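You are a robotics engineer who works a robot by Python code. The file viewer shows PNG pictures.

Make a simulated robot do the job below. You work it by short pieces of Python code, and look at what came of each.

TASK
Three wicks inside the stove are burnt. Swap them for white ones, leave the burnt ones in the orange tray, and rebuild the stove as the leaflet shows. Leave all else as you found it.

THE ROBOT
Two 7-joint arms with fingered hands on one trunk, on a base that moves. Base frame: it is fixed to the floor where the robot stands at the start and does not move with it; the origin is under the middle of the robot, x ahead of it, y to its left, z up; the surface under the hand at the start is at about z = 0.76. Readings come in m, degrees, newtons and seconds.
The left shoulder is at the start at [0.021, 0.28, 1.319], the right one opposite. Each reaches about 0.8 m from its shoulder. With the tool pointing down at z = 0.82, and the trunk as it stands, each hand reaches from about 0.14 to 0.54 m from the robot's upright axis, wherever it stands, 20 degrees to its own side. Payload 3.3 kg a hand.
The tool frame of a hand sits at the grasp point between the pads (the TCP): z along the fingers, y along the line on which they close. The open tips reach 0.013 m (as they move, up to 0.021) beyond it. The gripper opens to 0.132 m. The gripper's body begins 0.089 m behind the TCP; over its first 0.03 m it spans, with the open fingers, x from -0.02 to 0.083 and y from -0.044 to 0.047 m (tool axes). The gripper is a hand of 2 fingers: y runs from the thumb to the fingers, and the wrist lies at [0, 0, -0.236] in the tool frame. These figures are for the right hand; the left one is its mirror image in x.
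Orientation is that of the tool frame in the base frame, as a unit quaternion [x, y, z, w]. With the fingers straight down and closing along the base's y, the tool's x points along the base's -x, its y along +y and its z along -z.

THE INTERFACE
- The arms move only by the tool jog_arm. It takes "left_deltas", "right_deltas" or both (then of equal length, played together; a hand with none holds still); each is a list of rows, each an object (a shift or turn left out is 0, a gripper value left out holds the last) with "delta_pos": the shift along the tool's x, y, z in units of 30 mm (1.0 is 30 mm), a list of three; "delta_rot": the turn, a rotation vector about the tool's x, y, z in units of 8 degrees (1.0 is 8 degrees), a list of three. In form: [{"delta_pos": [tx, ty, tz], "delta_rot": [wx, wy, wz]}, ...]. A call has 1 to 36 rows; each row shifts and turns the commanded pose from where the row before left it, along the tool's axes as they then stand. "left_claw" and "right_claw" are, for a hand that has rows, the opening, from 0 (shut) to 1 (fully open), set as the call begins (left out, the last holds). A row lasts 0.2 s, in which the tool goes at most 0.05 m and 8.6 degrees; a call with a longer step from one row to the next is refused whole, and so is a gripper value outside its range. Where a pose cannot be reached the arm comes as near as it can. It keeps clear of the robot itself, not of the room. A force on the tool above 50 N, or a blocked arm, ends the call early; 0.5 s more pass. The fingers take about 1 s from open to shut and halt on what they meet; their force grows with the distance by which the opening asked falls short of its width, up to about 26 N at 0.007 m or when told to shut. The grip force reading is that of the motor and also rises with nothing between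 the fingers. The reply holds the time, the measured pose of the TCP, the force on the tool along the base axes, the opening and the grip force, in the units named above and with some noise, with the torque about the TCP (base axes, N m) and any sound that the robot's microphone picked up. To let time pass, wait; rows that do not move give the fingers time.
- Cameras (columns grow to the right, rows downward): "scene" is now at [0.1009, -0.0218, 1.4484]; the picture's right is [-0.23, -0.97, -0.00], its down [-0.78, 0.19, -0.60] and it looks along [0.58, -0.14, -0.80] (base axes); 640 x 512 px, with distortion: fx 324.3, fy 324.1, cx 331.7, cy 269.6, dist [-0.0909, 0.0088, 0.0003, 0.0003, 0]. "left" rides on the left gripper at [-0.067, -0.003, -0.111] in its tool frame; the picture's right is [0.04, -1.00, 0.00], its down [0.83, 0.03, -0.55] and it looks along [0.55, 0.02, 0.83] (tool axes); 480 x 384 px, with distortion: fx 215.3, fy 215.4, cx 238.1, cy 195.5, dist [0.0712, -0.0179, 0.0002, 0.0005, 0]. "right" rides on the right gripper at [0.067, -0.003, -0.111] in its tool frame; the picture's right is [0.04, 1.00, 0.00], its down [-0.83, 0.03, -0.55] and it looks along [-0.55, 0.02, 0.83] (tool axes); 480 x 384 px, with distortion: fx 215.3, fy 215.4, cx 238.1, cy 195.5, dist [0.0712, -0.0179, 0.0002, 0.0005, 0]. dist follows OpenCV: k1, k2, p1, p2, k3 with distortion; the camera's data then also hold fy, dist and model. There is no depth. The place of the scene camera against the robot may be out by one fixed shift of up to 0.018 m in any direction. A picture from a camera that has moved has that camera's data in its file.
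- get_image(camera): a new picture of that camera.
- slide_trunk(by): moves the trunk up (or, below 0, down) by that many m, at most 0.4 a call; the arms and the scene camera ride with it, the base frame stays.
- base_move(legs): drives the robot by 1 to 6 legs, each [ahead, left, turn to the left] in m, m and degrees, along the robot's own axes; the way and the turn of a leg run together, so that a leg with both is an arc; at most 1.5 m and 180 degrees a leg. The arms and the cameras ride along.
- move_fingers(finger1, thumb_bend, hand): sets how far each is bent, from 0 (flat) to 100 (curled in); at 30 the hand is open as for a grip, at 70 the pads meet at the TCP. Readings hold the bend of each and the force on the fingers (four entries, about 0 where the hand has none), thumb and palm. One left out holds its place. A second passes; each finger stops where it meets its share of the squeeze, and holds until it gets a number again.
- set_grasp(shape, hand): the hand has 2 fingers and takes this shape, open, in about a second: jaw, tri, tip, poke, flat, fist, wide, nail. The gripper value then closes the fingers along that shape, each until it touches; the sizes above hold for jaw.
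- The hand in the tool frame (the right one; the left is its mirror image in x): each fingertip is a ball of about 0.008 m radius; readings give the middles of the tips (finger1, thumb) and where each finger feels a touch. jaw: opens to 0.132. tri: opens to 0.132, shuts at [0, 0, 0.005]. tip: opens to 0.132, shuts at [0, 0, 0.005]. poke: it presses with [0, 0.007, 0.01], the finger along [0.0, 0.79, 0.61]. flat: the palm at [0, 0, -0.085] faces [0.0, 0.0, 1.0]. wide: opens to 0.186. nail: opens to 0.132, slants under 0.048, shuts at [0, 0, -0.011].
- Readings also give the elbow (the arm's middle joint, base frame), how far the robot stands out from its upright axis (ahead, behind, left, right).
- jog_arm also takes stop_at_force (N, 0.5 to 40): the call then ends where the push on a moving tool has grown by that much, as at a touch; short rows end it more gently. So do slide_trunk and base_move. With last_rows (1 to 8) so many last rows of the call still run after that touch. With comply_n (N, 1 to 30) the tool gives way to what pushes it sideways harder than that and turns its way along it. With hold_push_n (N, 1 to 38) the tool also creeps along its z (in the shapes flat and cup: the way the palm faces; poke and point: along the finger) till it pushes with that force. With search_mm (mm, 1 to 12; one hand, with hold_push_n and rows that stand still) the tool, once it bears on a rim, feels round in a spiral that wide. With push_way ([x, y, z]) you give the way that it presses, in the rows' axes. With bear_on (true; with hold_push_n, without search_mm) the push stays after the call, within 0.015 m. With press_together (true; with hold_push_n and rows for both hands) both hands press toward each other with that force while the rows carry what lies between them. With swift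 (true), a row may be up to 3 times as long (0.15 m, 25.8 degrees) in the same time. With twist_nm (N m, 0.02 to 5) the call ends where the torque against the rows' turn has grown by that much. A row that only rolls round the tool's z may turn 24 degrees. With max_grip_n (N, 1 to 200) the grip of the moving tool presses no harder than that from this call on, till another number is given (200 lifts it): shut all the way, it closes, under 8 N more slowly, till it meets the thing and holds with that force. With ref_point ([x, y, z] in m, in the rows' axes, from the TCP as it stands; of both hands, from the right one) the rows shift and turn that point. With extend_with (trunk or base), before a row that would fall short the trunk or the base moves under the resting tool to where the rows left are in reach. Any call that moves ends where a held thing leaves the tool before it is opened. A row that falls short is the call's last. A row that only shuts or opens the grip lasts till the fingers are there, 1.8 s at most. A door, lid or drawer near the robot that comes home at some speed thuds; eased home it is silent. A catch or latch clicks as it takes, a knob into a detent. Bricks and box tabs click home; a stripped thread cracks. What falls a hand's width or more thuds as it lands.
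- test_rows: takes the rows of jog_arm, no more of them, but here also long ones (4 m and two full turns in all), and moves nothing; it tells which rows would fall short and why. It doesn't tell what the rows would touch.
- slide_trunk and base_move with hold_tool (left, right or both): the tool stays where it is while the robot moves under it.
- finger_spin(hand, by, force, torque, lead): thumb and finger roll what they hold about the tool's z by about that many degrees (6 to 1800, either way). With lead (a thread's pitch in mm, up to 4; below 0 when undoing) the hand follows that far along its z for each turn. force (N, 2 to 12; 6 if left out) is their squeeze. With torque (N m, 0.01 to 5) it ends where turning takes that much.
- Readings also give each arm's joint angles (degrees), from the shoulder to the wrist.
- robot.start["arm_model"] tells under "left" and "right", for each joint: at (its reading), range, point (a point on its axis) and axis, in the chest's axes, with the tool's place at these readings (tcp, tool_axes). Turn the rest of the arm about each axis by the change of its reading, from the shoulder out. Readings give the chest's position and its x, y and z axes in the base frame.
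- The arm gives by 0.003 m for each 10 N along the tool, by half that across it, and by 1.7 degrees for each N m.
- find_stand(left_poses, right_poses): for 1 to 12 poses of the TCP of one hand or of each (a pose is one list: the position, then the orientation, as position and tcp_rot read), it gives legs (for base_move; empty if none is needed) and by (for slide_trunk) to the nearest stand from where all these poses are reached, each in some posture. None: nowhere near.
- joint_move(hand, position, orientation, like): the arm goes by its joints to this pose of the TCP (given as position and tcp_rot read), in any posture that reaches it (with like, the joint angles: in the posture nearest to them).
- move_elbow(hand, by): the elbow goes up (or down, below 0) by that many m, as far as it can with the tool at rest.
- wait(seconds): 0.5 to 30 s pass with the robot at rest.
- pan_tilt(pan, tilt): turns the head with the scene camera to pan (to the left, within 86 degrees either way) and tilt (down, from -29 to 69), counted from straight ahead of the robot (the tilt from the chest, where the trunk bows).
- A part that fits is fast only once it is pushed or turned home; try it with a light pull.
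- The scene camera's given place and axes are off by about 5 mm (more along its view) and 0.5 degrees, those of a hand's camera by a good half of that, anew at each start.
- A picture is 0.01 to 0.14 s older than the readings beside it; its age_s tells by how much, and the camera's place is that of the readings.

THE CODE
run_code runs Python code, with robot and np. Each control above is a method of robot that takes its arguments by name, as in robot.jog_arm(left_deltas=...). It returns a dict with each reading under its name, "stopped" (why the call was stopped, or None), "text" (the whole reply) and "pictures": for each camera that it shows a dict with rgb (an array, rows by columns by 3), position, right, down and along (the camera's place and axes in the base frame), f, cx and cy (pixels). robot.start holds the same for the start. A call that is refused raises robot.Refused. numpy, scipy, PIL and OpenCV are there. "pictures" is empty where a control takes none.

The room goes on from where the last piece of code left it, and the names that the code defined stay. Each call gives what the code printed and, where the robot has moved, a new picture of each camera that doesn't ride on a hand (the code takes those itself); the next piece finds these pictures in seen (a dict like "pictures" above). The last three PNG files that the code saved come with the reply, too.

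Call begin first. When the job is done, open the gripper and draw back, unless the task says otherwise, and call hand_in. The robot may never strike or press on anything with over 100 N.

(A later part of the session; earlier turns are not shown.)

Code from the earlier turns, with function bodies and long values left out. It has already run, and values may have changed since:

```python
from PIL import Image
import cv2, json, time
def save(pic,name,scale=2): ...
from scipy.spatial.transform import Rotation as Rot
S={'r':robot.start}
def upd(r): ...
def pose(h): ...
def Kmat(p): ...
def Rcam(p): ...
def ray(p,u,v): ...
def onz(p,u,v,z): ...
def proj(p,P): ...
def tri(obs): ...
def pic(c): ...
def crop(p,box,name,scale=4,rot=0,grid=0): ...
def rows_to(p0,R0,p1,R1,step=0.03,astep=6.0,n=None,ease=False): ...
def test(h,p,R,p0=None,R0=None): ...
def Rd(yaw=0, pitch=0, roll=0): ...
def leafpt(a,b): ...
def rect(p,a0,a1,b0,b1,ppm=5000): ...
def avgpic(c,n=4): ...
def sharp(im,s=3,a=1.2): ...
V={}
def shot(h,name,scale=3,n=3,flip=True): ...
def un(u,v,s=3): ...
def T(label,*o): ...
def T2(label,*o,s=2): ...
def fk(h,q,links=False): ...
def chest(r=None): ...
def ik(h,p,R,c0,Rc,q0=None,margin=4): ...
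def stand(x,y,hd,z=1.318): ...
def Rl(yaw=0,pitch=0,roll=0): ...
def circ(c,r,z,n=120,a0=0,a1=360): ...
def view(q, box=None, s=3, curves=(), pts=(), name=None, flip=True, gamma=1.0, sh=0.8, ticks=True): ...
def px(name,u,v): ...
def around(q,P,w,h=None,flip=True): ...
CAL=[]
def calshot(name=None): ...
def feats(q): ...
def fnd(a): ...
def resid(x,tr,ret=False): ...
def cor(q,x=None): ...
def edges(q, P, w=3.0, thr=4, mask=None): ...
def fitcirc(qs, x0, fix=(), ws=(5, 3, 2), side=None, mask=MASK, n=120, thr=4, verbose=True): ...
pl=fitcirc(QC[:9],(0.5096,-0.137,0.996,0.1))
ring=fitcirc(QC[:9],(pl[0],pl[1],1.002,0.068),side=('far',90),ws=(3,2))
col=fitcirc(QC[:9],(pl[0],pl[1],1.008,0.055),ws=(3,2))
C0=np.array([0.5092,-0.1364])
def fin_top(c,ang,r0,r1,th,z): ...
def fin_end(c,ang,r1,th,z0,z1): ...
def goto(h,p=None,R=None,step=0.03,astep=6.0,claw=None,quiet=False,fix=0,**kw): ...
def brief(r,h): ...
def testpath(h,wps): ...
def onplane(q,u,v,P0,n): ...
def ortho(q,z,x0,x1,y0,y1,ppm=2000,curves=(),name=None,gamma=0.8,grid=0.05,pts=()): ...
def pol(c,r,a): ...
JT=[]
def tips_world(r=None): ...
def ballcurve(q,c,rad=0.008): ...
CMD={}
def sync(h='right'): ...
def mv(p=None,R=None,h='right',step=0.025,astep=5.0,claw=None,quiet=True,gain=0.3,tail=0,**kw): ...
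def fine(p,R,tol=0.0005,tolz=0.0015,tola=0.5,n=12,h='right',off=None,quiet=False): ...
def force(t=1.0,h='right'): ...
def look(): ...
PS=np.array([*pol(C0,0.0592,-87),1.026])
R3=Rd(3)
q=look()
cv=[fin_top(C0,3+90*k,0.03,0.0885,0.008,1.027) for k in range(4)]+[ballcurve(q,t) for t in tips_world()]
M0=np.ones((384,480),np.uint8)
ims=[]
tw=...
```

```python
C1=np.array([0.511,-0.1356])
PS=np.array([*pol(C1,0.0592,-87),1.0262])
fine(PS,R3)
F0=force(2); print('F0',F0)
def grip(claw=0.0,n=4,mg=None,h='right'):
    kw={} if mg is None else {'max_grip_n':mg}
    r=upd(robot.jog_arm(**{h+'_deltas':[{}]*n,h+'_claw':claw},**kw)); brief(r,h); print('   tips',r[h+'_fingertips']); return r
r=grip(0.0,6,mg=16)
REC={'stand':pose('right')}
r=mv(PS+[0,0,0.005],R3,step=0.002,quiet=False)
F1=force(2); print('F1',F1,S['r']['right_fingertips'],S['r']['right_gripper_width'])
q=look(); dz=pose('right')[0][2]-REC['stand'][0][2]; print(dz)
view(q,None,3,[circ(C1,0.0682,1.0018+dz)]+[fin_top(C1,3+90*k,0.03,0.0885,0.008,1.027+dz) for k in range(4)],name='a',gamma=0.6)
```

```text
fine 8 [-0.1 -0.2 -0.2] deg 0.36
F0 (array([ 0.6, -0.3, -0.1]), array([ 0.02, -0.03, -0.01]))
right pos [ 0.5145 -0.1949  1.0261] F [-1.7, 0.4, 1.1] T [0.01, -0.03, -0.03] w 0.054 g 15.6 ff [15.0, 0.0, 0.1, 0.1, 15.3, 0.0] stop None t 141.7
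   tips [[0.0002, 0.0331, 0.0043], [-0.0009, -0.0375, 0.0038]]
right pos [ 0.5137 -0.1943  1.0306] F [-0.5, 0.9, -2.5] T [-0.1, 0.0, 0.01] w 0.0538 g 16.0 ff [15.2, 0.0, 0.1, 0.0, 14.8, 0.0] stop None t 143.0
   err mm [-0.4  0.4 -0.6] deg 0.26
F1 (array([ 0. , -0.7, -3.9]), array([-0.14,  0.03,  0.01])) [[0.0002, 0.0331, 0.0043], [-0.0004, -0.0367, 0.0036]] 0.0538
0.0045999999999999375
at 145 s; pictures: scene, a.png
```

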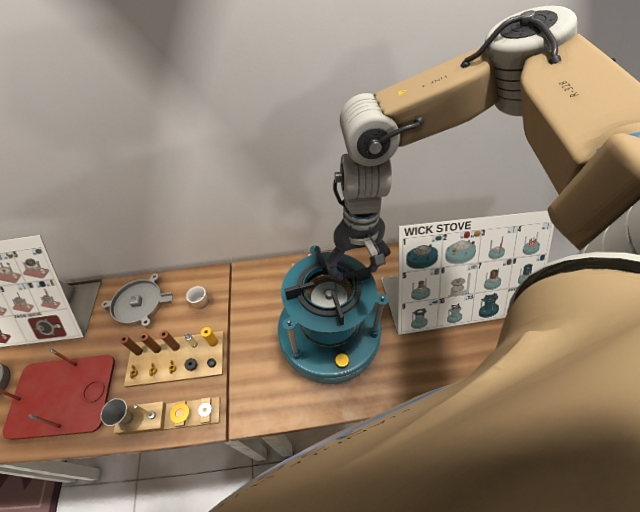

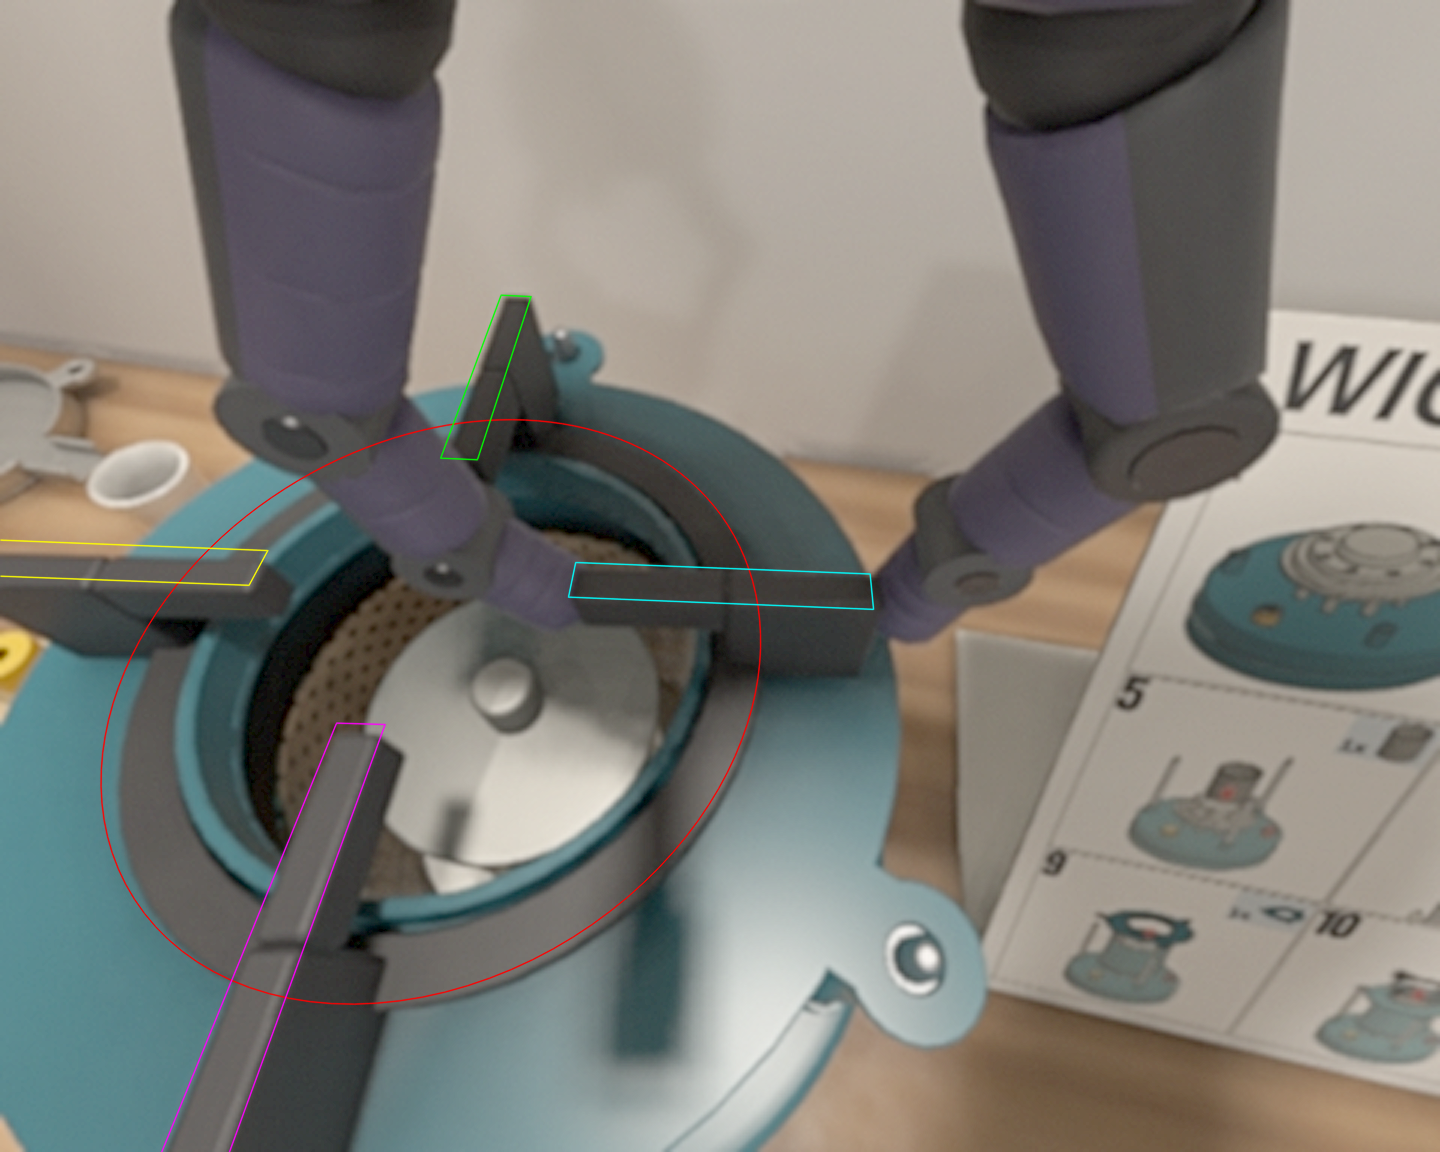

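```python
r=grip(0.0,3,mg=24)
r=mv(PS+[0,0,0.011],R3,step=0.002,quiet=False)
F1=force(2); print('F1',F1,S['r']['right_fingertips'],S['r']['right_gripper_width'])
q=look(); dz=pose('right')[0][2]-REC['stand'][0][2]; print(dz)
view(q,None,3,[circ(C1,0.0682,1.0018+dz)]+[fin_top(C1,3+90*k,0.03,0.0885,0.008,1.027+dz) for k in range(4)],name='a',gamma=0.6)
```

```text
right pos [ 0.5137 -0.1943  1.0307] F [0.0, -0.3, -2.8] T [-0.1, -0.01, 0.0] w 0.0532 g 24.3 ff [22.5, 0.0, 0.0, 0.0, 22.8, 0.0] stop None t 146.1
   tips [[0.0002, 0.0331, 0.0043], [-0.0004, -0.0367, 0.0036]]
right pos [ 0.5144 -0.1947  1.0351] F [0.5, -0.4, -4.2] T [-0.25, -0.01, -0.02] w 0.0532 g 24.2 ff [23.4, 0.1, 0.0, 0.1, 23.1, 0.1] stop None t 147.2
   err mm [ 0.3  0.  -2.1] deg 0.34
F1 (array([ 0.4,  0.3, -4.4]), array([-0.27, -0.02,  0.  ])) [[0.0002, 0.0331, 0.0043], [-0.0004, -0.0367, 0.0036]] 0.0532
0.008999999999999897
at 150 s; pictures: scene, a.png
```

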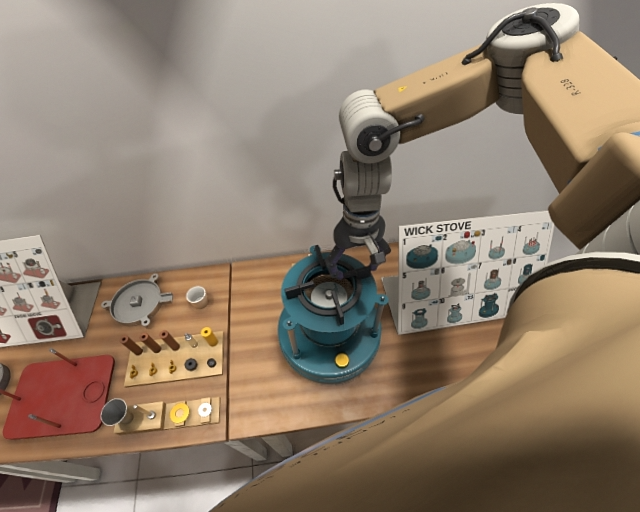

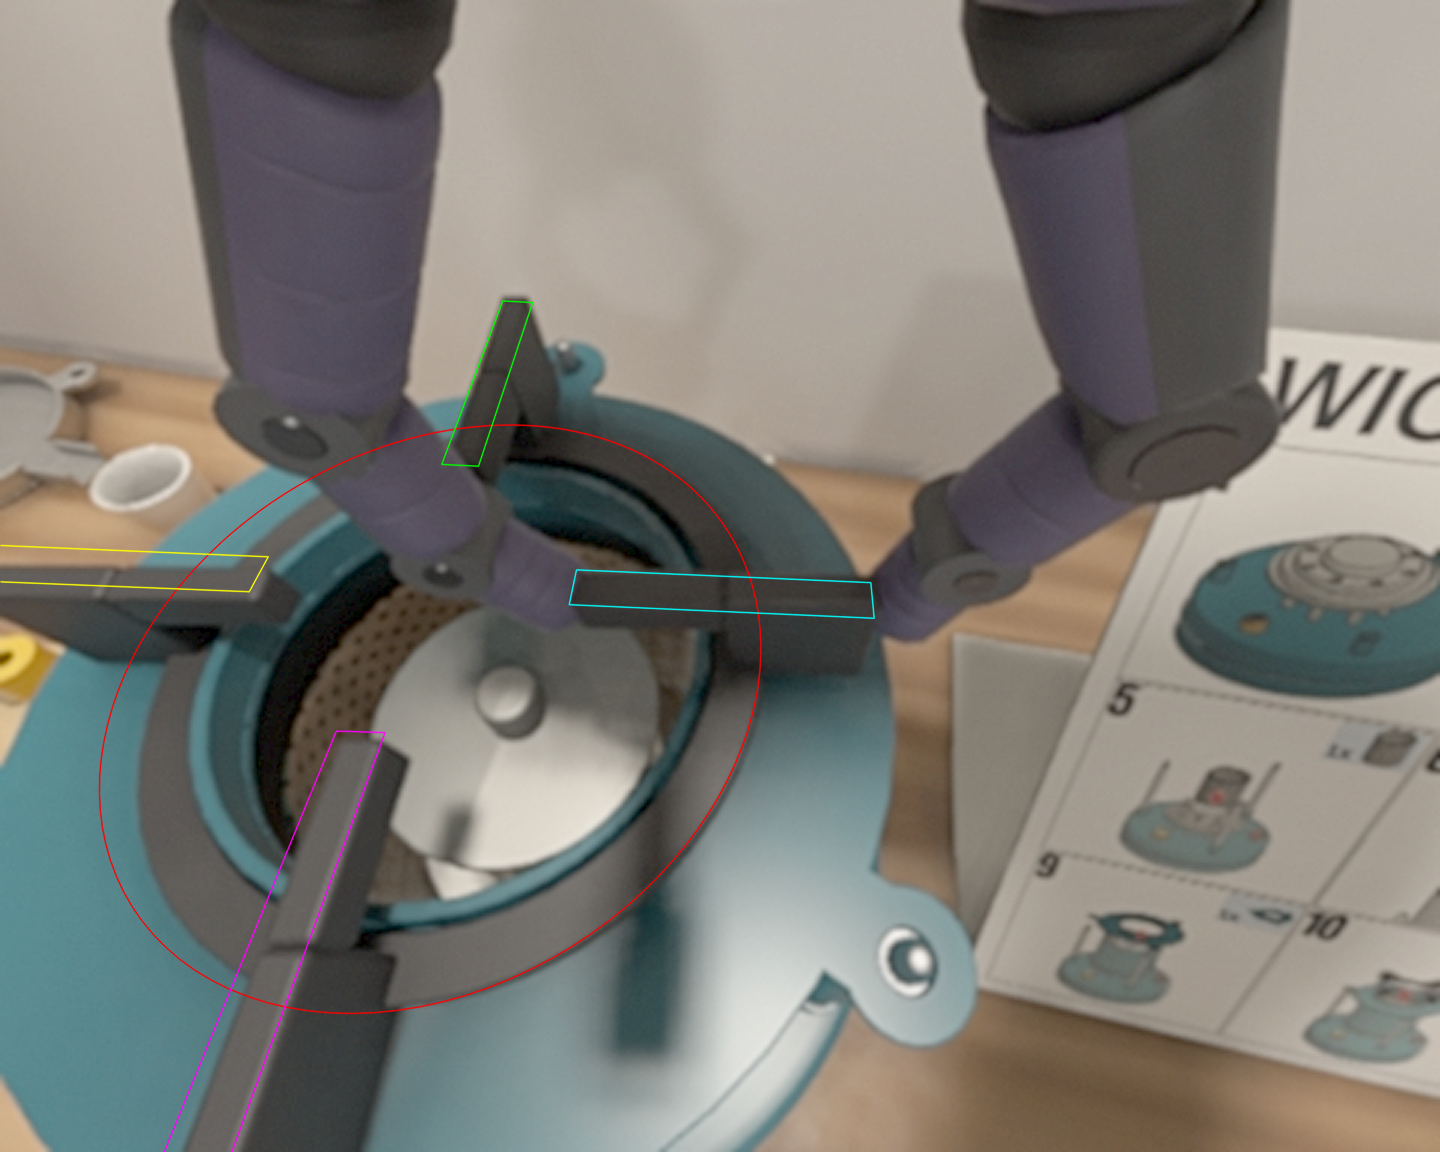

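```python
def rel_model(P0,R0,curves):
    P,R=pose('right'); return [P+(R*R0.inv()).apply(c-P0) for c in curves]
stand_curves=[circ(C1,0.0682,1.0018)]+[fin_top(C1,3+90*k,0.03,0.0885,0.008,1.027) for k in range(4)]
q_prev=q
Rlev=Rd(3,0,3)
r=mv(PS+[0,0,0.02],Rlev,step=0.003,astep=1,quiet=False)
r=mv(PS+[0,0,0.035],Rlev,step=0.004,quiet=False)
print(force(2))
q=look()
view(q,None,3,rel_model(*REC['stand'],stand_curves),name='a',gamma=0.6)
```

```text
right pos [ 0.5134 -0.195   1.0462] F [0.3, 0.8, -4.9] T [-0.27, 0.01, 0.01] w 0.0532 g 23.9 ff [23.4, 0.0, 0.1, 0.0, 23.3, 0.1] stop None t 151.0
   err mm [-0.7 -0.3  0. ] deg 0.34
right pos [ 0.5143 -0.1936  1.0607] F [0.0, 0.3, -5.3] T [-0.24, -0.03, 0.03] w 0.0532 g 23.8 ff [23.5, 0.0, 0.1, 0.0, 23.5, 0.1] stop None t 153.0
   err mm [ 0.2  1.1 -0.5] deg 0.28
(array([ 0.1, -0.4, -4.4]), array([-0.3,  0. ,  0. ]))
at 156 s; pictures: scene, a.png
```

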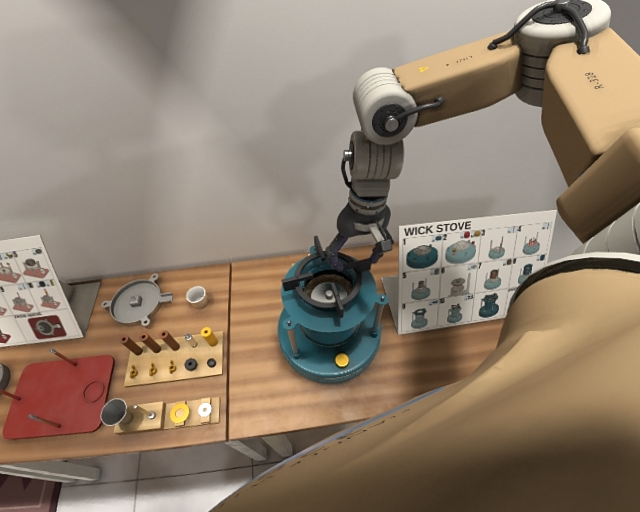

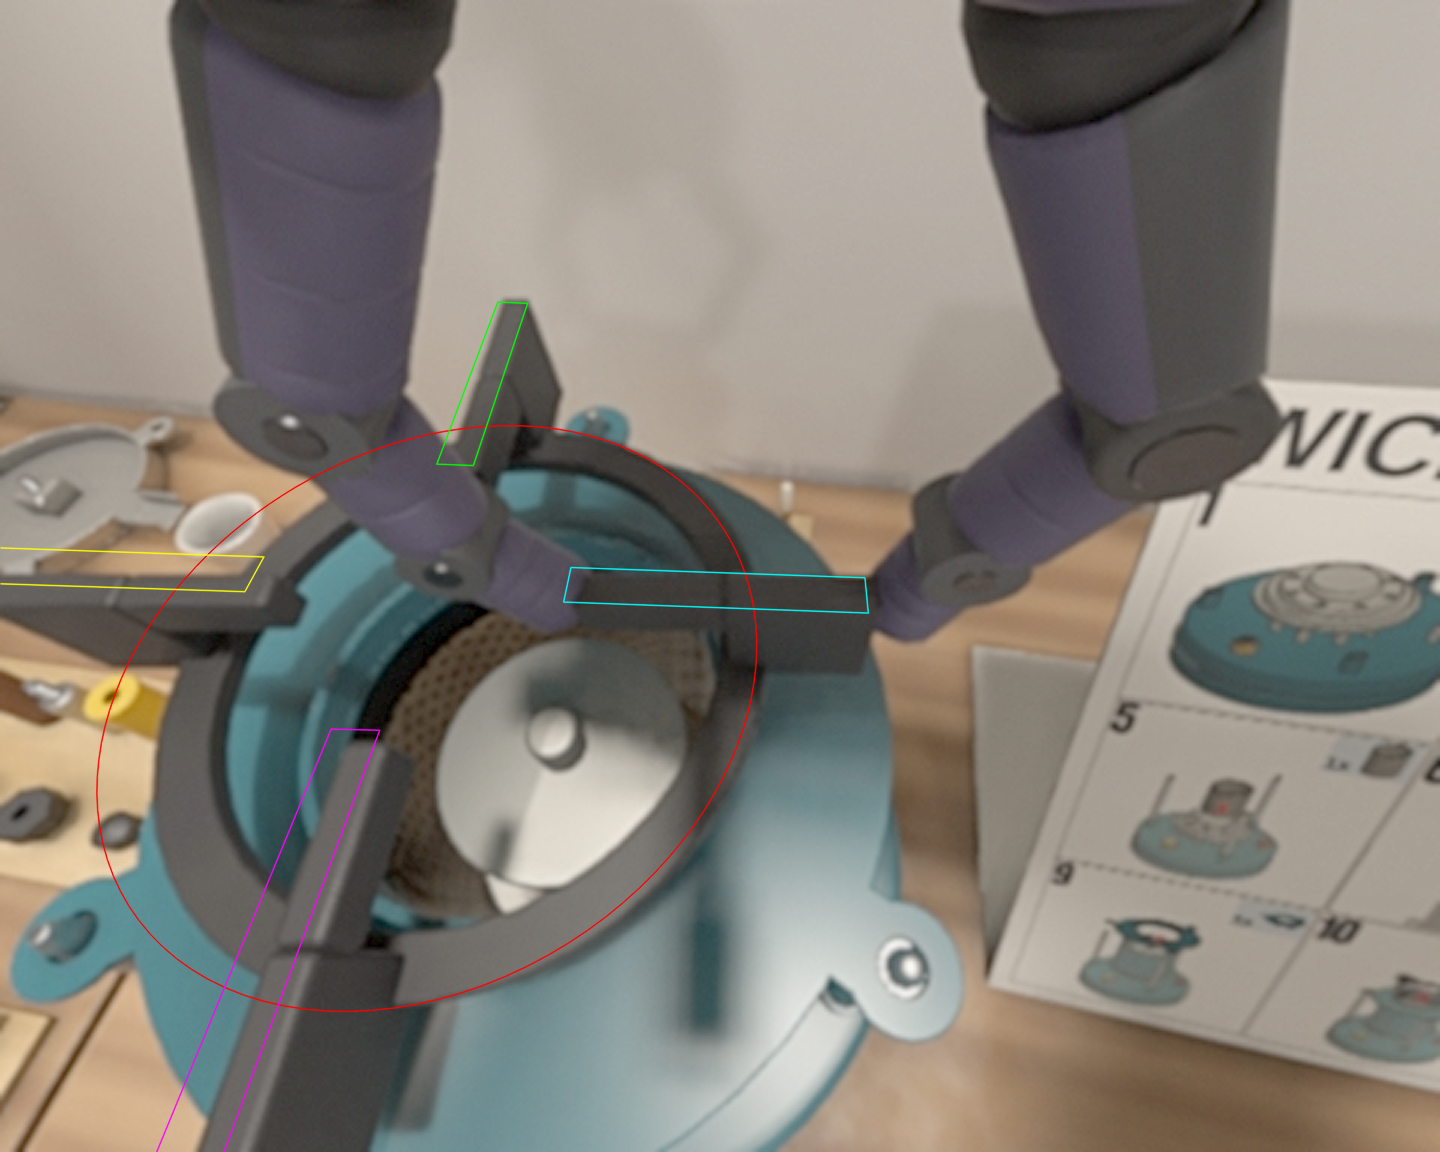

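```python
q1=q
robot.wait(seconds=1.0); q2=look()
def flow(qa,qb,box):
    # box in flipped coords
    a=np.rot90(cv2.cvtColor(qa['rgb'],cv2.COLOR_RGB2GRAY),2)[box[1]:box[3],box[0]:box[2]].astype(np.float32); b=np.rot90(cv2.cvtColor(qb['rgb'],cv2.COLOR_RGB2GRAY),2)[box[1]:box[3],box[0]:box[2]].astype(np.float32)
    W=np.eye(2,3,dtype=np.float32); cc,W=cv2.findTransformECC(a,b,W,cv2.MOTION_TRANSLATION,(3,100,1e-5),None,1); return W[:,2]
print(flow(q1,q2,(40,220,110,320)),flow(q1,q2,(60,180,110,215)),S['r']['right_fingertips'],S['r']['clock'])
ims=[view(x,(150,170,320,230),8,gamma=0.45) for x in (q_prev,q1,q2)]
Image.fromarray(np.vstack(ims)).save('a.png')
```

```text
[0.0125 0.0087] [-0.0123  0.0101] [[0.0002, 0.0331, 0.0043], [-0.0004, -0.0367, 0.0036]] 155.0
at 157 s; pictures: scene, a.png
```

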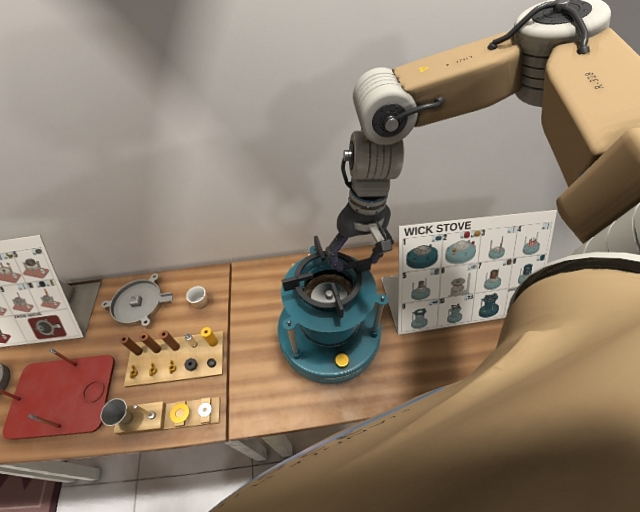

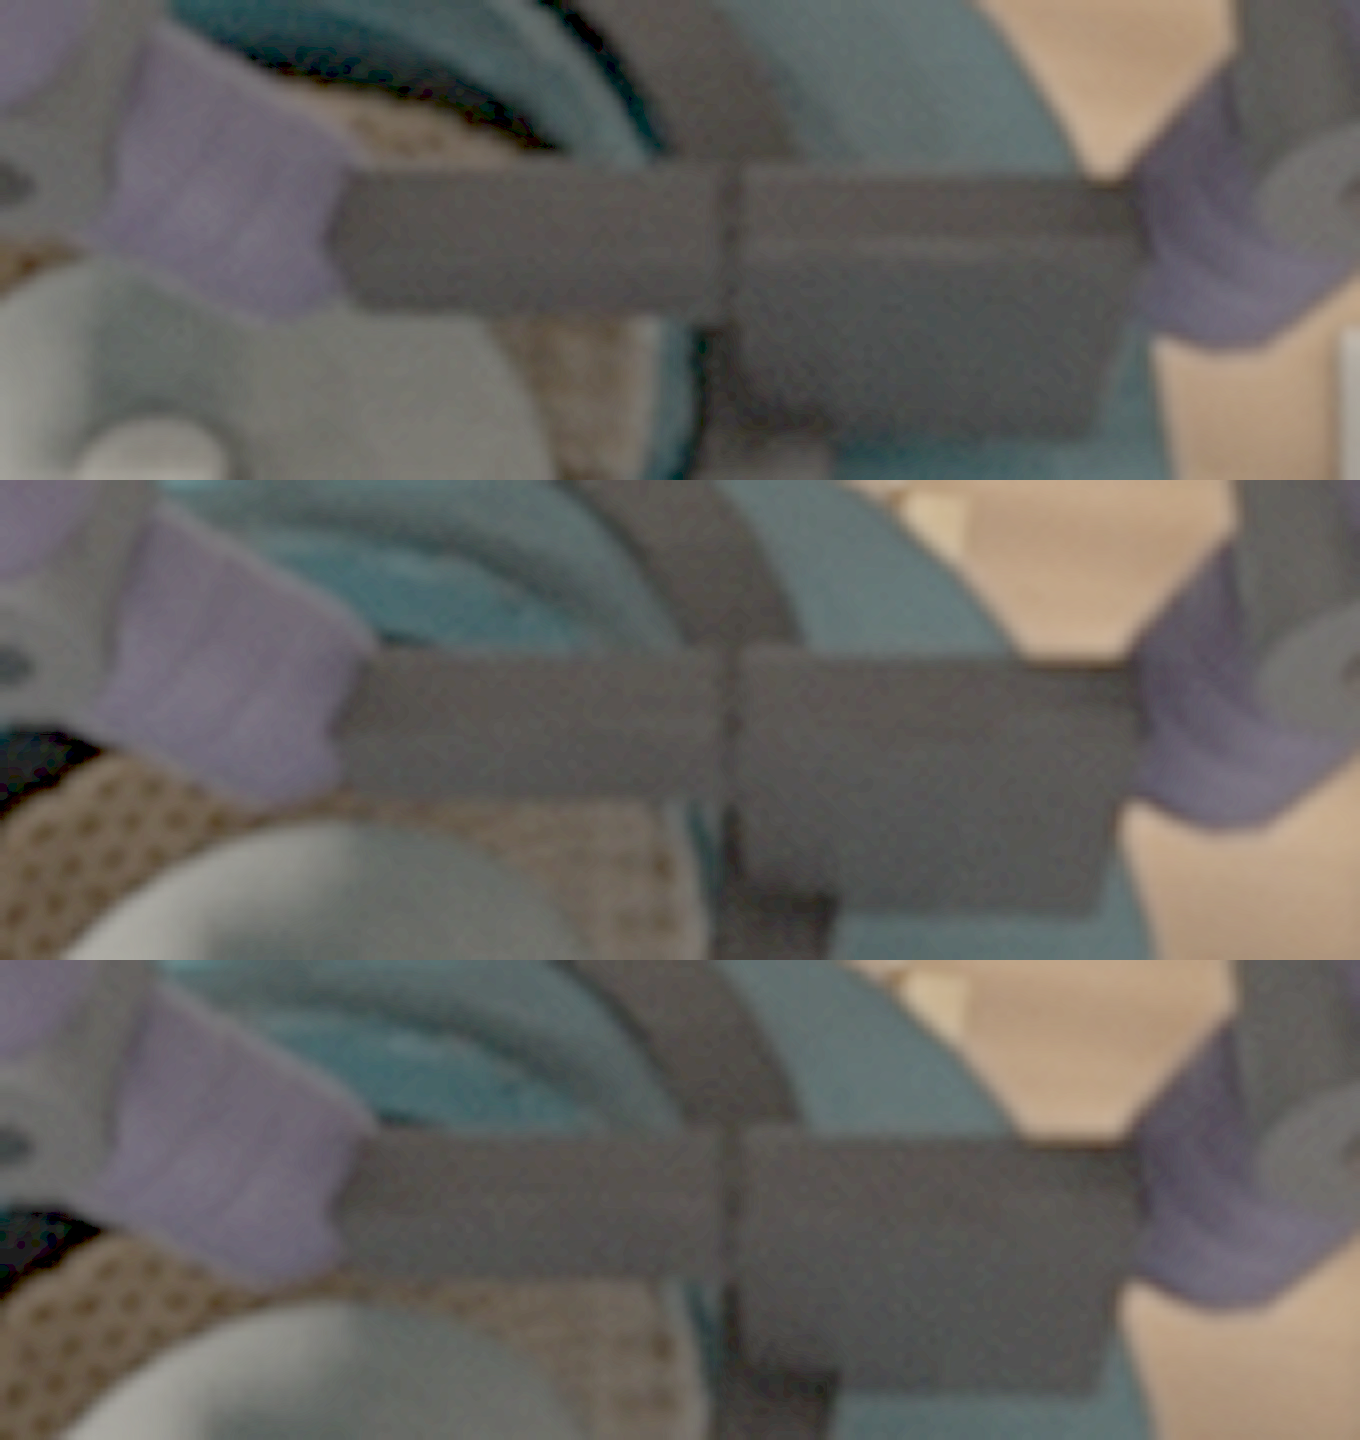

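```python
def calshot(name=None):
    upd(robot.wait(seconds=0.5))
    ps_=[robot.get_image(camera='right')['pictures']['right'] for i in range(3)]
    q=dict(ps_[-1]); q['rgb']=np.clip(np.mean([x['rgb'].astype(float) for x in ps_],0)+.5,0,255).astype(np.uint8)
    for k in ['position','right','down','along']: q[k]=np.mean([x[k] for x in ps_],0)
    q['tcp']=pose('right'); q['tips']=S['r']['right_fingertips']; CAL.append(q); return q
from scipy.spatial.transform import Slerp
def path_rows(wps,h='right',vmax=0.02,amax=4.0):
    if h not in CMD: sync(h)
    p0,R0=CMD[h]; pm,Rm=pose(h)
    if np.linalg.norm(pm-p0)>0.006 or np.degrees((Rm.inv()*R0).magnitude())>2.5: sync(h); p0,R0=CMD[h]
    Ps=[p0]+[np.array(p,float) for p,R in wps]; Rs=[R0]+[R for p,R in wps]
    L=[0]
    for i in range(len(wps)): L.append(L[-1]+max(np.linalg.norm(Ps[i+1]-Ps[i])/vmax,np.degrees((Rs[i].inv()*Rs[i+1]).magnitude())/amax,1e-3))
    n=int(np.ceil(L[-1]))+3
    v=np.ones(n); 
    ramp=[0.2,0.5,0.8]
    for k,x in enumerate(ramp): v[k]=min(v[k],x); v[-1-k]=min(v[-1-k],x)
    s_=np.r_[0,np.cumsum(v)]; s_=np.clip(s_/s_[-1]*L[-1],0,L[-1])
    sl=Slerp(L,Rot.concatenate(Rs)); Pi=np.array([np.interp(s_,L,np.array(Ps)[:,k]) for k in range(3)]).T; Ri=sl(s_)
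    rows=[]
    for i in range(n): rows+=rows_to(Pi[i],Ri[i],Pi[i+1],Ri[i+1],n=1)
    return rows
def path(wps,h='right',vmax=0.02,amax=4.0,check=True,quiet=False,**kw):
    rows=path_rows(wps,h,vmax,amax)
    if len(rows)>36:
        if len(wps)>1:
            k=len(wps)//2; r=path(wps[:k],h,vmax,amax,check,quiet,**kw)
            if r['bad']: return r
            return path(wps[k:],h,vmax,amax,check,quiet,**kw)
        p0,R0=CMD[h]; p1,R1=wps[0]
        return path([((p0+np.array(p1))/2,R0*Rot.from_rotvec((R0.inv()*R1).as_rotvec()/2)),wps[0]],h,vmax,amax,check,quiet,**kw)
    if check:
        t=robot.test_rows(**{h+'_deltas':rows})['text']
        if 'every row is in reach' not in t: print('NOT MOVED:',t); return {'bad':True}
    r=upd(robot.jog_arm(**{h+'_deltas':rows},**kw))
    p,R=np.array(wps[-1][0],float),wps[-1][1]; pe,Re=pose(h); short='out of reach' in r['text']
    if r['stopped'] or short: sync(h)
    else: CMD[h]=(p+0.3*(pe-p), R*Rot.from_rotvec(0.3*(R.inv()*Re).as_rotvec()))
    r['bad']=bool(short or r['stopped'] or np.linalg.norm(pe-p)>0.006)
    if not quiet or r['bad']: brief(r,h); print('   err mm',np.round((pe-p)*1000,1),'deg %.2f'%np.degrees((Re.inv()*R).magnitude()))
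    return r
B1=np.array([0.358,-0.29]); TB1=pol(B1,0.0592,-87)
Rlev=Rd(3,0,4.5)
r=path([([0.43,-0.42,1.061],Rlev),([0.39,-0.39,0.93],Rlev),([*TB1,0.86],Rlev),([*TB1,0.82],Rlev)],vmax=0.018)
print(force())
q=look(); view(q,None,3,rel_model(*REC['stand'],stand_curves),name='a',gamma=0.6)
```

```text
right pos [ 0.3606 -0.3494  0.8199] F [0.4, -0.6, -4.3] T [-0.29, 0.02, 0.01] w 0.0533 g 24.1 ff [23.8, 0.0, 0.0, 0.0, 23.7, 0.1] stop None t 163.9
   err mm [-0.5 -0.3 -0.1] deg 0.27
(array([-0.3,  0. , -4.1]), array([-0.26,  0.  ,  0.03]))
at 165 s; pictures: scene, a.png
```

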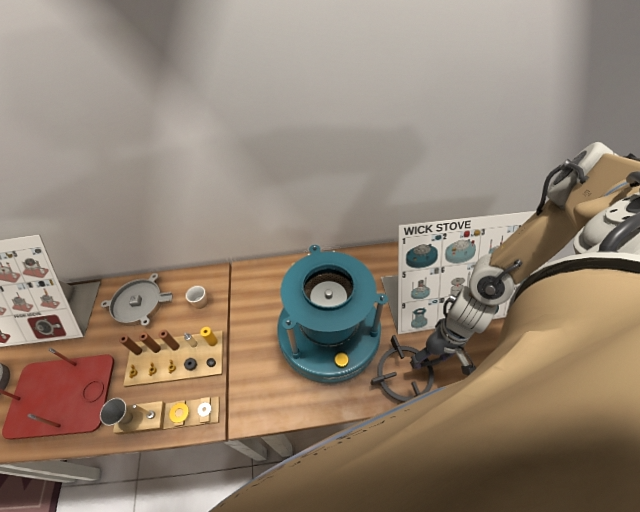

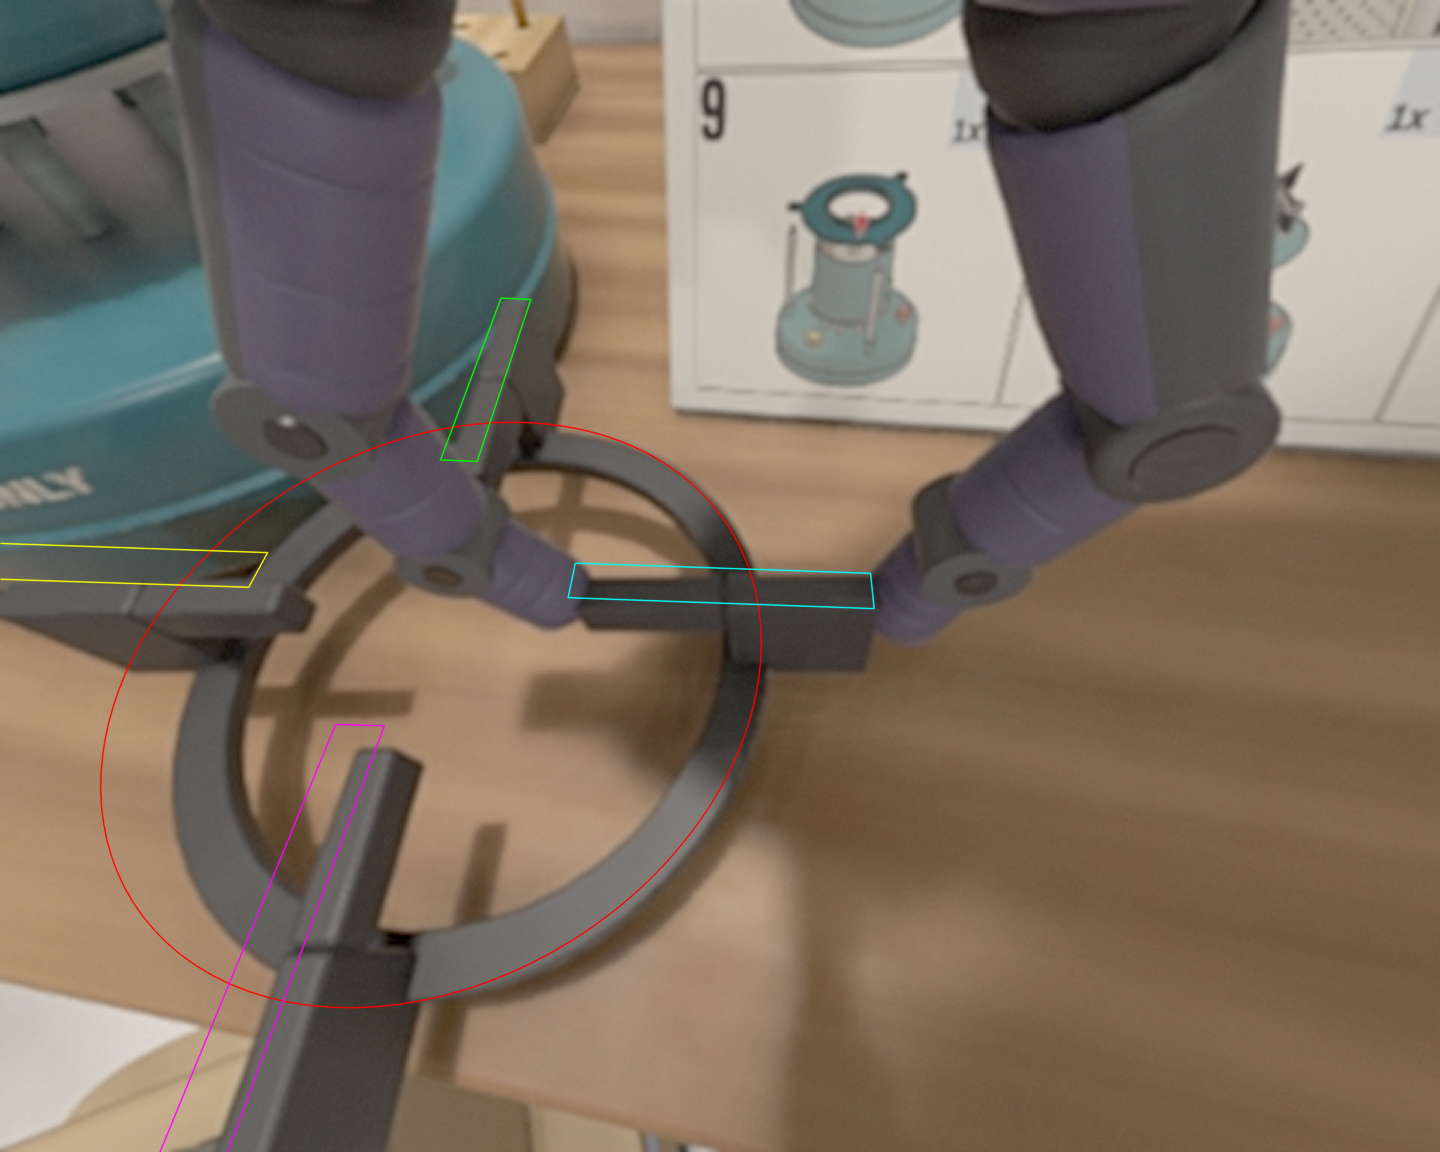

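```python
r=mv([*TB1,0.803],Rlev,step=0.004,quiet=False)
for z in np.arange(0.800,0.784,-0.002):
    r=mv([*TB1,z],Rlev); f,t=force(0.6); print(z,pose('right')[0],f,t)
    if f[2]>-0.7: break
```

```text
right pos [ 0.3612 -0.3487  0.8035] F [0.0, -0.3, -4.3] T [-0.23, 0.01, 0.01] w 0.0533 g 23.6 ff [23.6, 0.0, 0.0, 0.0, 23.6, 0.0] stop None t 166.7
   err mm [0.1 0.4 0.5] deg 0.39
0.8 [ 0.361  -0.3482  0.7999] [ 0.3 -0.1 -4.7] [-0.27 -0.03 -0.03]
0.798 [ 0.3606 -0.3492  0.7985] [-0.1 -0.6 -3.7] [-0.25  0.    0.01]
0.796 [ 0.361  -0.3484  0.796 ] [-0.6 -0.8 -3.8] [-0.26 -0.02  0.03]
0.794 [ 0.3611 -0.3492  0.7946] [ 0.1 -0.4 -4.1] [-0.16  0.01 -0.01]
0.792 [ 0.3609 -0.3502  0.7943] [ 0.  -0.2 -0.9] [-0.11  0.01 -0.01]
0.79 [ 0.3612 -0.3489  0.7916] [ 1.1 -1.1  5. ] [-0.17 -0.01 -0.01]
at 174 s; pictures: scene
```

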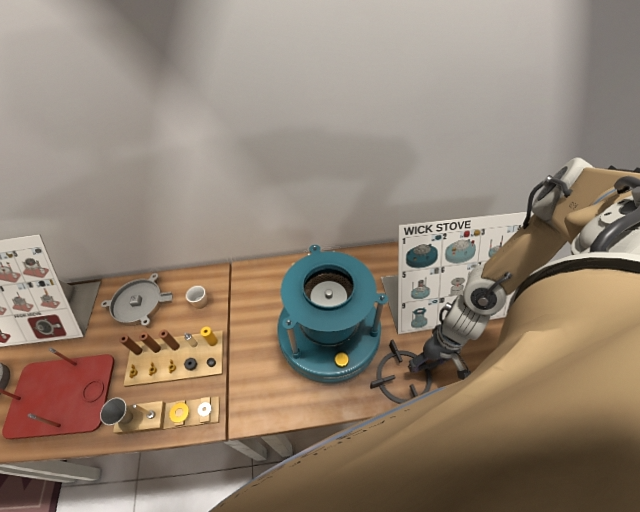

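```python
r=mv([*TB1,0.7925],Rlev)
r=grip(0.57,5)
r=mv([*TB1,0.85],R3,step=0.012,quiet=False)
q=look(); V['standB']=q
sb=fitcirc([q],(*B1,0.7665,0.0682),fix=(2,3),mask=M0,side=('far',110),ws=(8,4,2))
view(q,None,3,[circ(sb,0.0682,0.7665)]+[fin_top(sb[:2],3+90*k,0.03,0.0885,0.008,0.791) for k in range(4)],name='a',gamma=0.6)
r=path([([0.39,-0.39,0.95],R3),([0.43,-0.38,1.06],R3),([*C1,1.08],R3)],vmax=0.035)
r=grip(1.0,3)
q=look(); V['plate0']=q
p1=fitcirc([q],pl,fix=(2,3)); c1=fitcirc([q],col,fix=(2,3),ws=(3,2))
view(q,(90,110,390,370),4,[circ(p1,p1[3],p1[2]),circ(p1,0.054,1.008),circ(p1,0.054,0.996)],name='b',gamma=0.7)
```

```text
right pos [ 0.3606 -0.3484  0.7946] F [0.7, -0.2, 0.2] T [-0.04, 0.02, 0.02] w 0.074 g 0.0 ff [0.0, 0.0, 0.0, 0.0, 0.0, 0.0] stop None t 176.7
   tips [[0.0004, 0.0455, 0.0045], [0.0008, -0.0457, 0.0042]]
right pos [ 0.3617 -0.3485  0.8492] F [-0.7, -0.9, 0.1] T [0.03, -0.03, -0.01] w 0.074 g 0.1 ff [0.0, 0.1, 0.1, 0.0, 0.0, 0.1] stop None t 178.1
   err mm [ 0.6  0.6 -0.8] deg 0.16
circle [ 0.3574 -0.2888  0.7665  0.0682] n 101 med 0.1
right pos [ 0.511  -0.1336  1.0785] F [-0.5, 0.9, 0.8] T [0.01, 0.0, 0.02] w 0.074 g 0.1 ff [0.0, 0.0, 0.1, 0.0, 0.0, 0.1] stop None t 182.6
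   err mm [ 0.   2.  -1.5] deg 0.23
right pos [ 0.5126 -0.1341  1.0779] F [0.5, 0.8, -0.3] T [0.0, 0.02, 0.02] w 0.1314 g 0.0 ff [0.0, 0.0, 0.1, 0.1, 0.0, 0.1] stop None t 184.6
   tips [[0.0001, 0.0735, 0.0054], [-0.0002, -0.0748, 0.0036]]
circle [ 0.51   -0.1363  0.995   0.0998] n 86 med 0.09
circle [ 0.5105 -0.1357  1.0092  0.0551] n 74 med 0.57
at 185 s; pictures: scene, a.png, b.png
```

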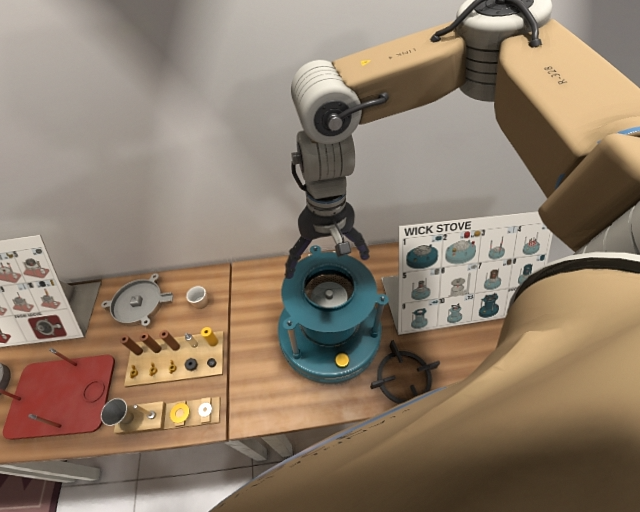

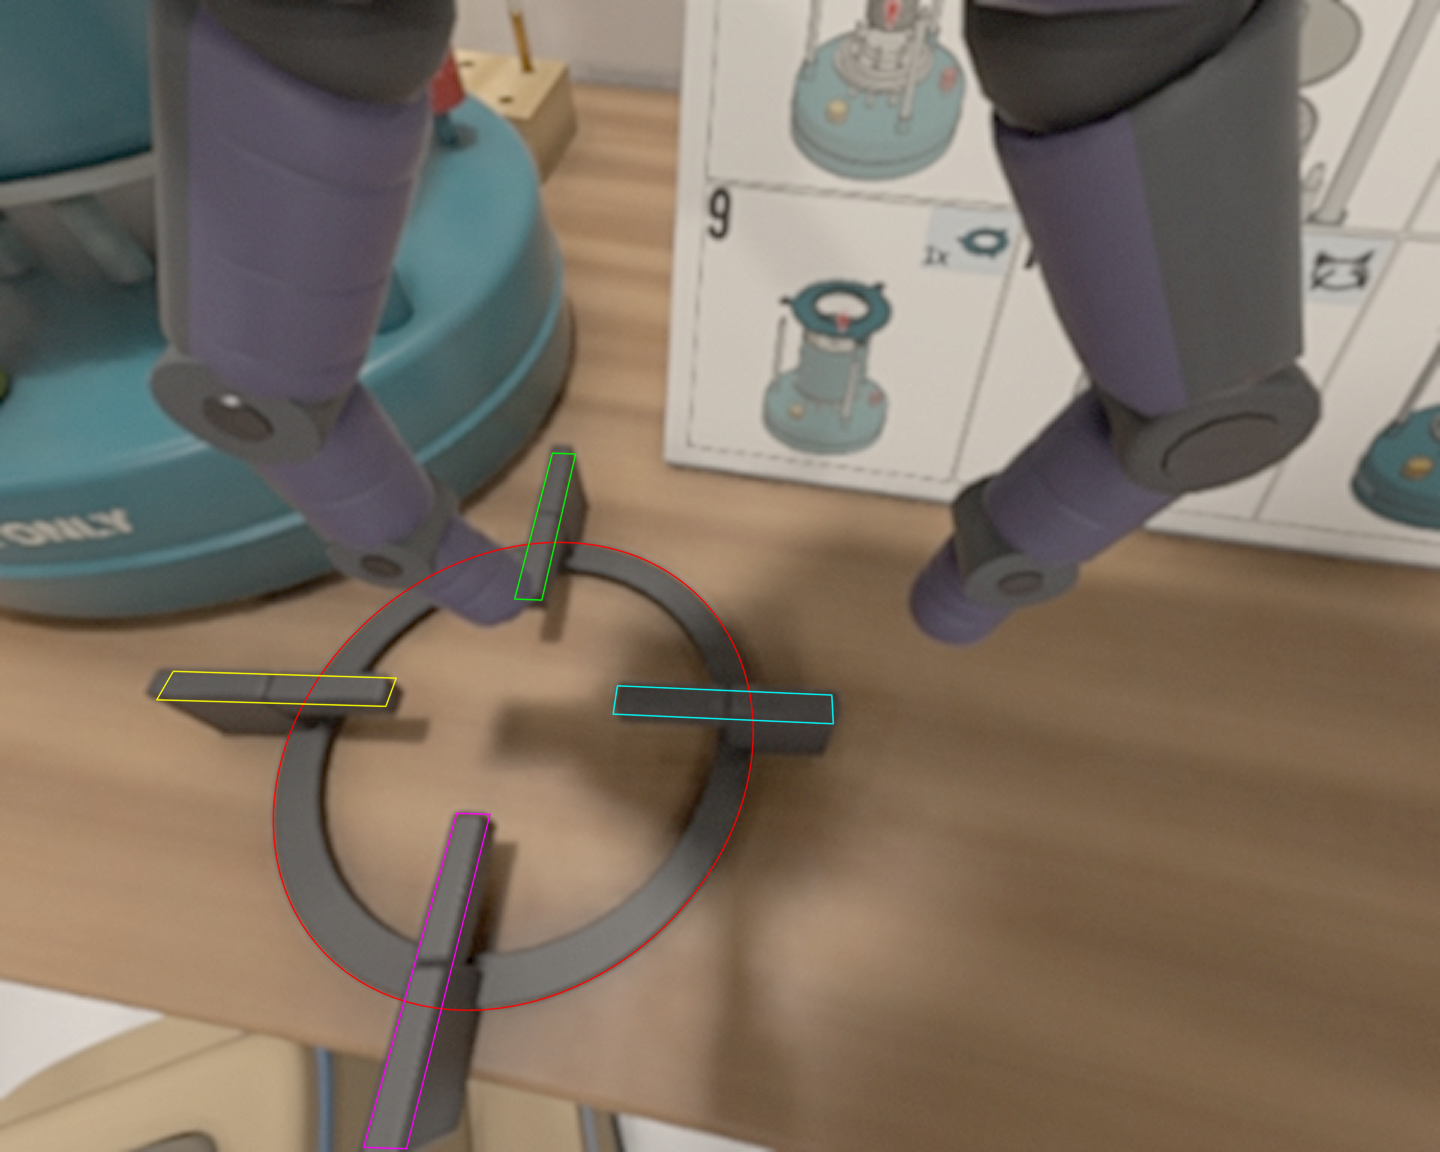

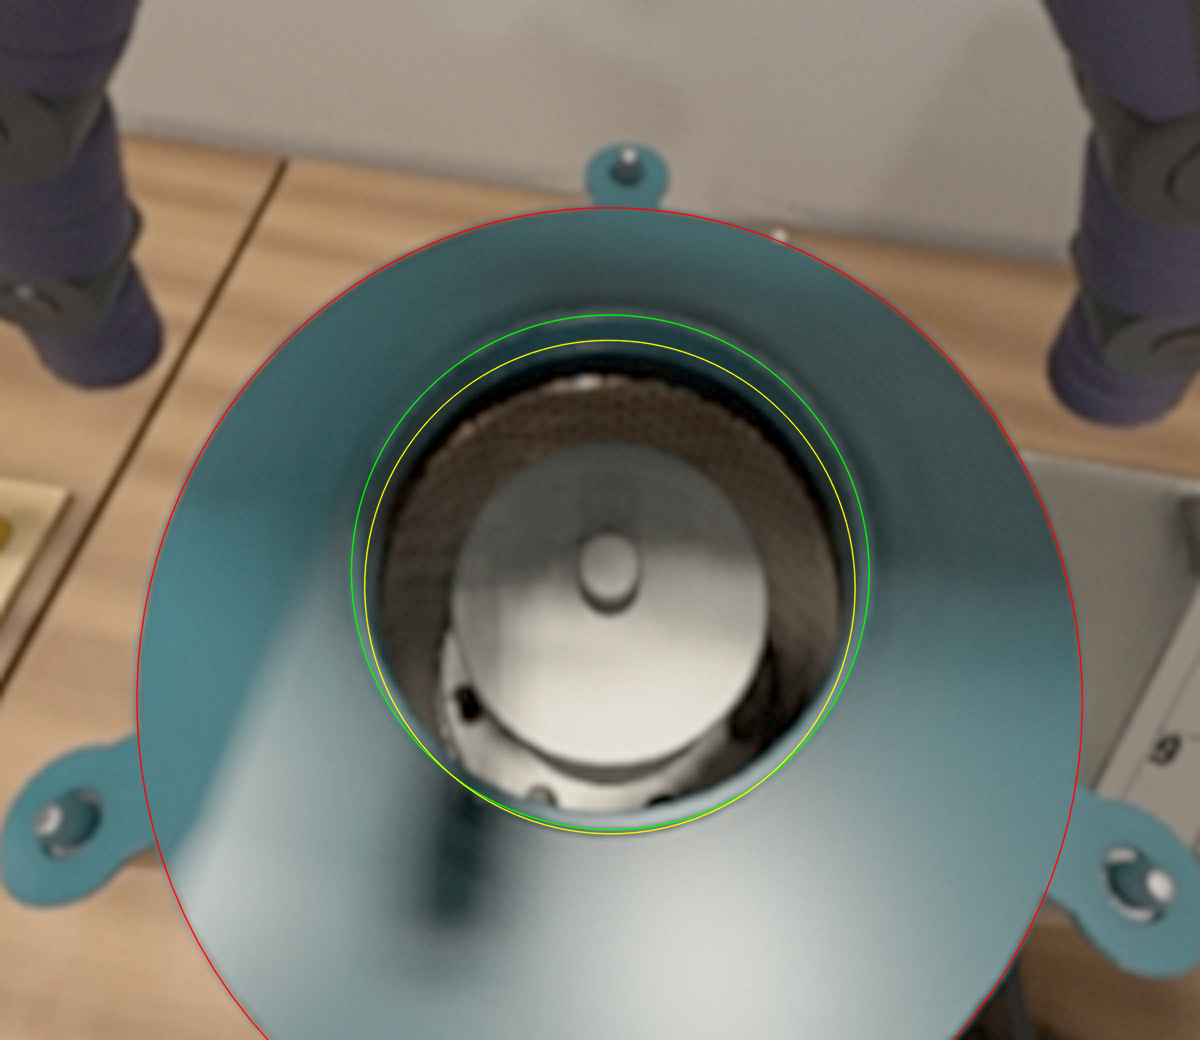

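```python
C1=np.array([0.5105,-0.136])
r=mv([*C1,1.025],R3,claw=0.95,step=0.015); fine([*C1,1.025],R3)
q=look(); p1=fitcirc([q],pl,fix=(2,3),mask=M0); fitcirc([q],pl,fix=(3,),mask=M0); C1=p1[:2]
r=mv([*C1,1.014],R3,step=0.004); fine([*C1,1.014],R3)
r=mv([*C1,1.004],R3,step=0.001,stop_at_force=2.5,quiet=False)
print(force())
q=look(); view(q,None,3,[circ(p1,p1[3],p1[2]),circ(p1,0.054,1.008),circ(p1,0.054,0.996)],name='b',gamma=0.7)
```

```text
fine 11 [ 0.7 -0.9 -0.2] deg 0.35
circle [ 0.5107 -0.137   0.995   0.0998] n 75 med 0.38
circle [ 0.51   -0.1367  0.9957  0.0998] n 80 med 0.1
fine 8 [ 0.4  0.1 -0.1] deg 0.26
right pos [ 0.5116 -0.137   1.008 ] F [0.2, -0.1, 1.9] T [-0.07, -0.03, 0.02] w 0.1253 g 0.0 ff [0.3, 0.0, 0.0, 0.0, 1.6, 0.0] stop stopped in row 10 (right hand): the force on the tool changed by as much as was asked; the commanded pose now lies on the row's line, as far along as the tool got t 199.3
   >> stopped in row 10 (right hand): the force on the tool changed by as much as was asked; the commanded pose now lies on the row's line, as far along as the tool got
   err mm [0.9 0.  4. ] deg 0.12
(array([-1.5, -0.3,  2. ]), array([-0.01, -0.01,  0.  ]))
at 201 s; pictures: scene, b.png
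```

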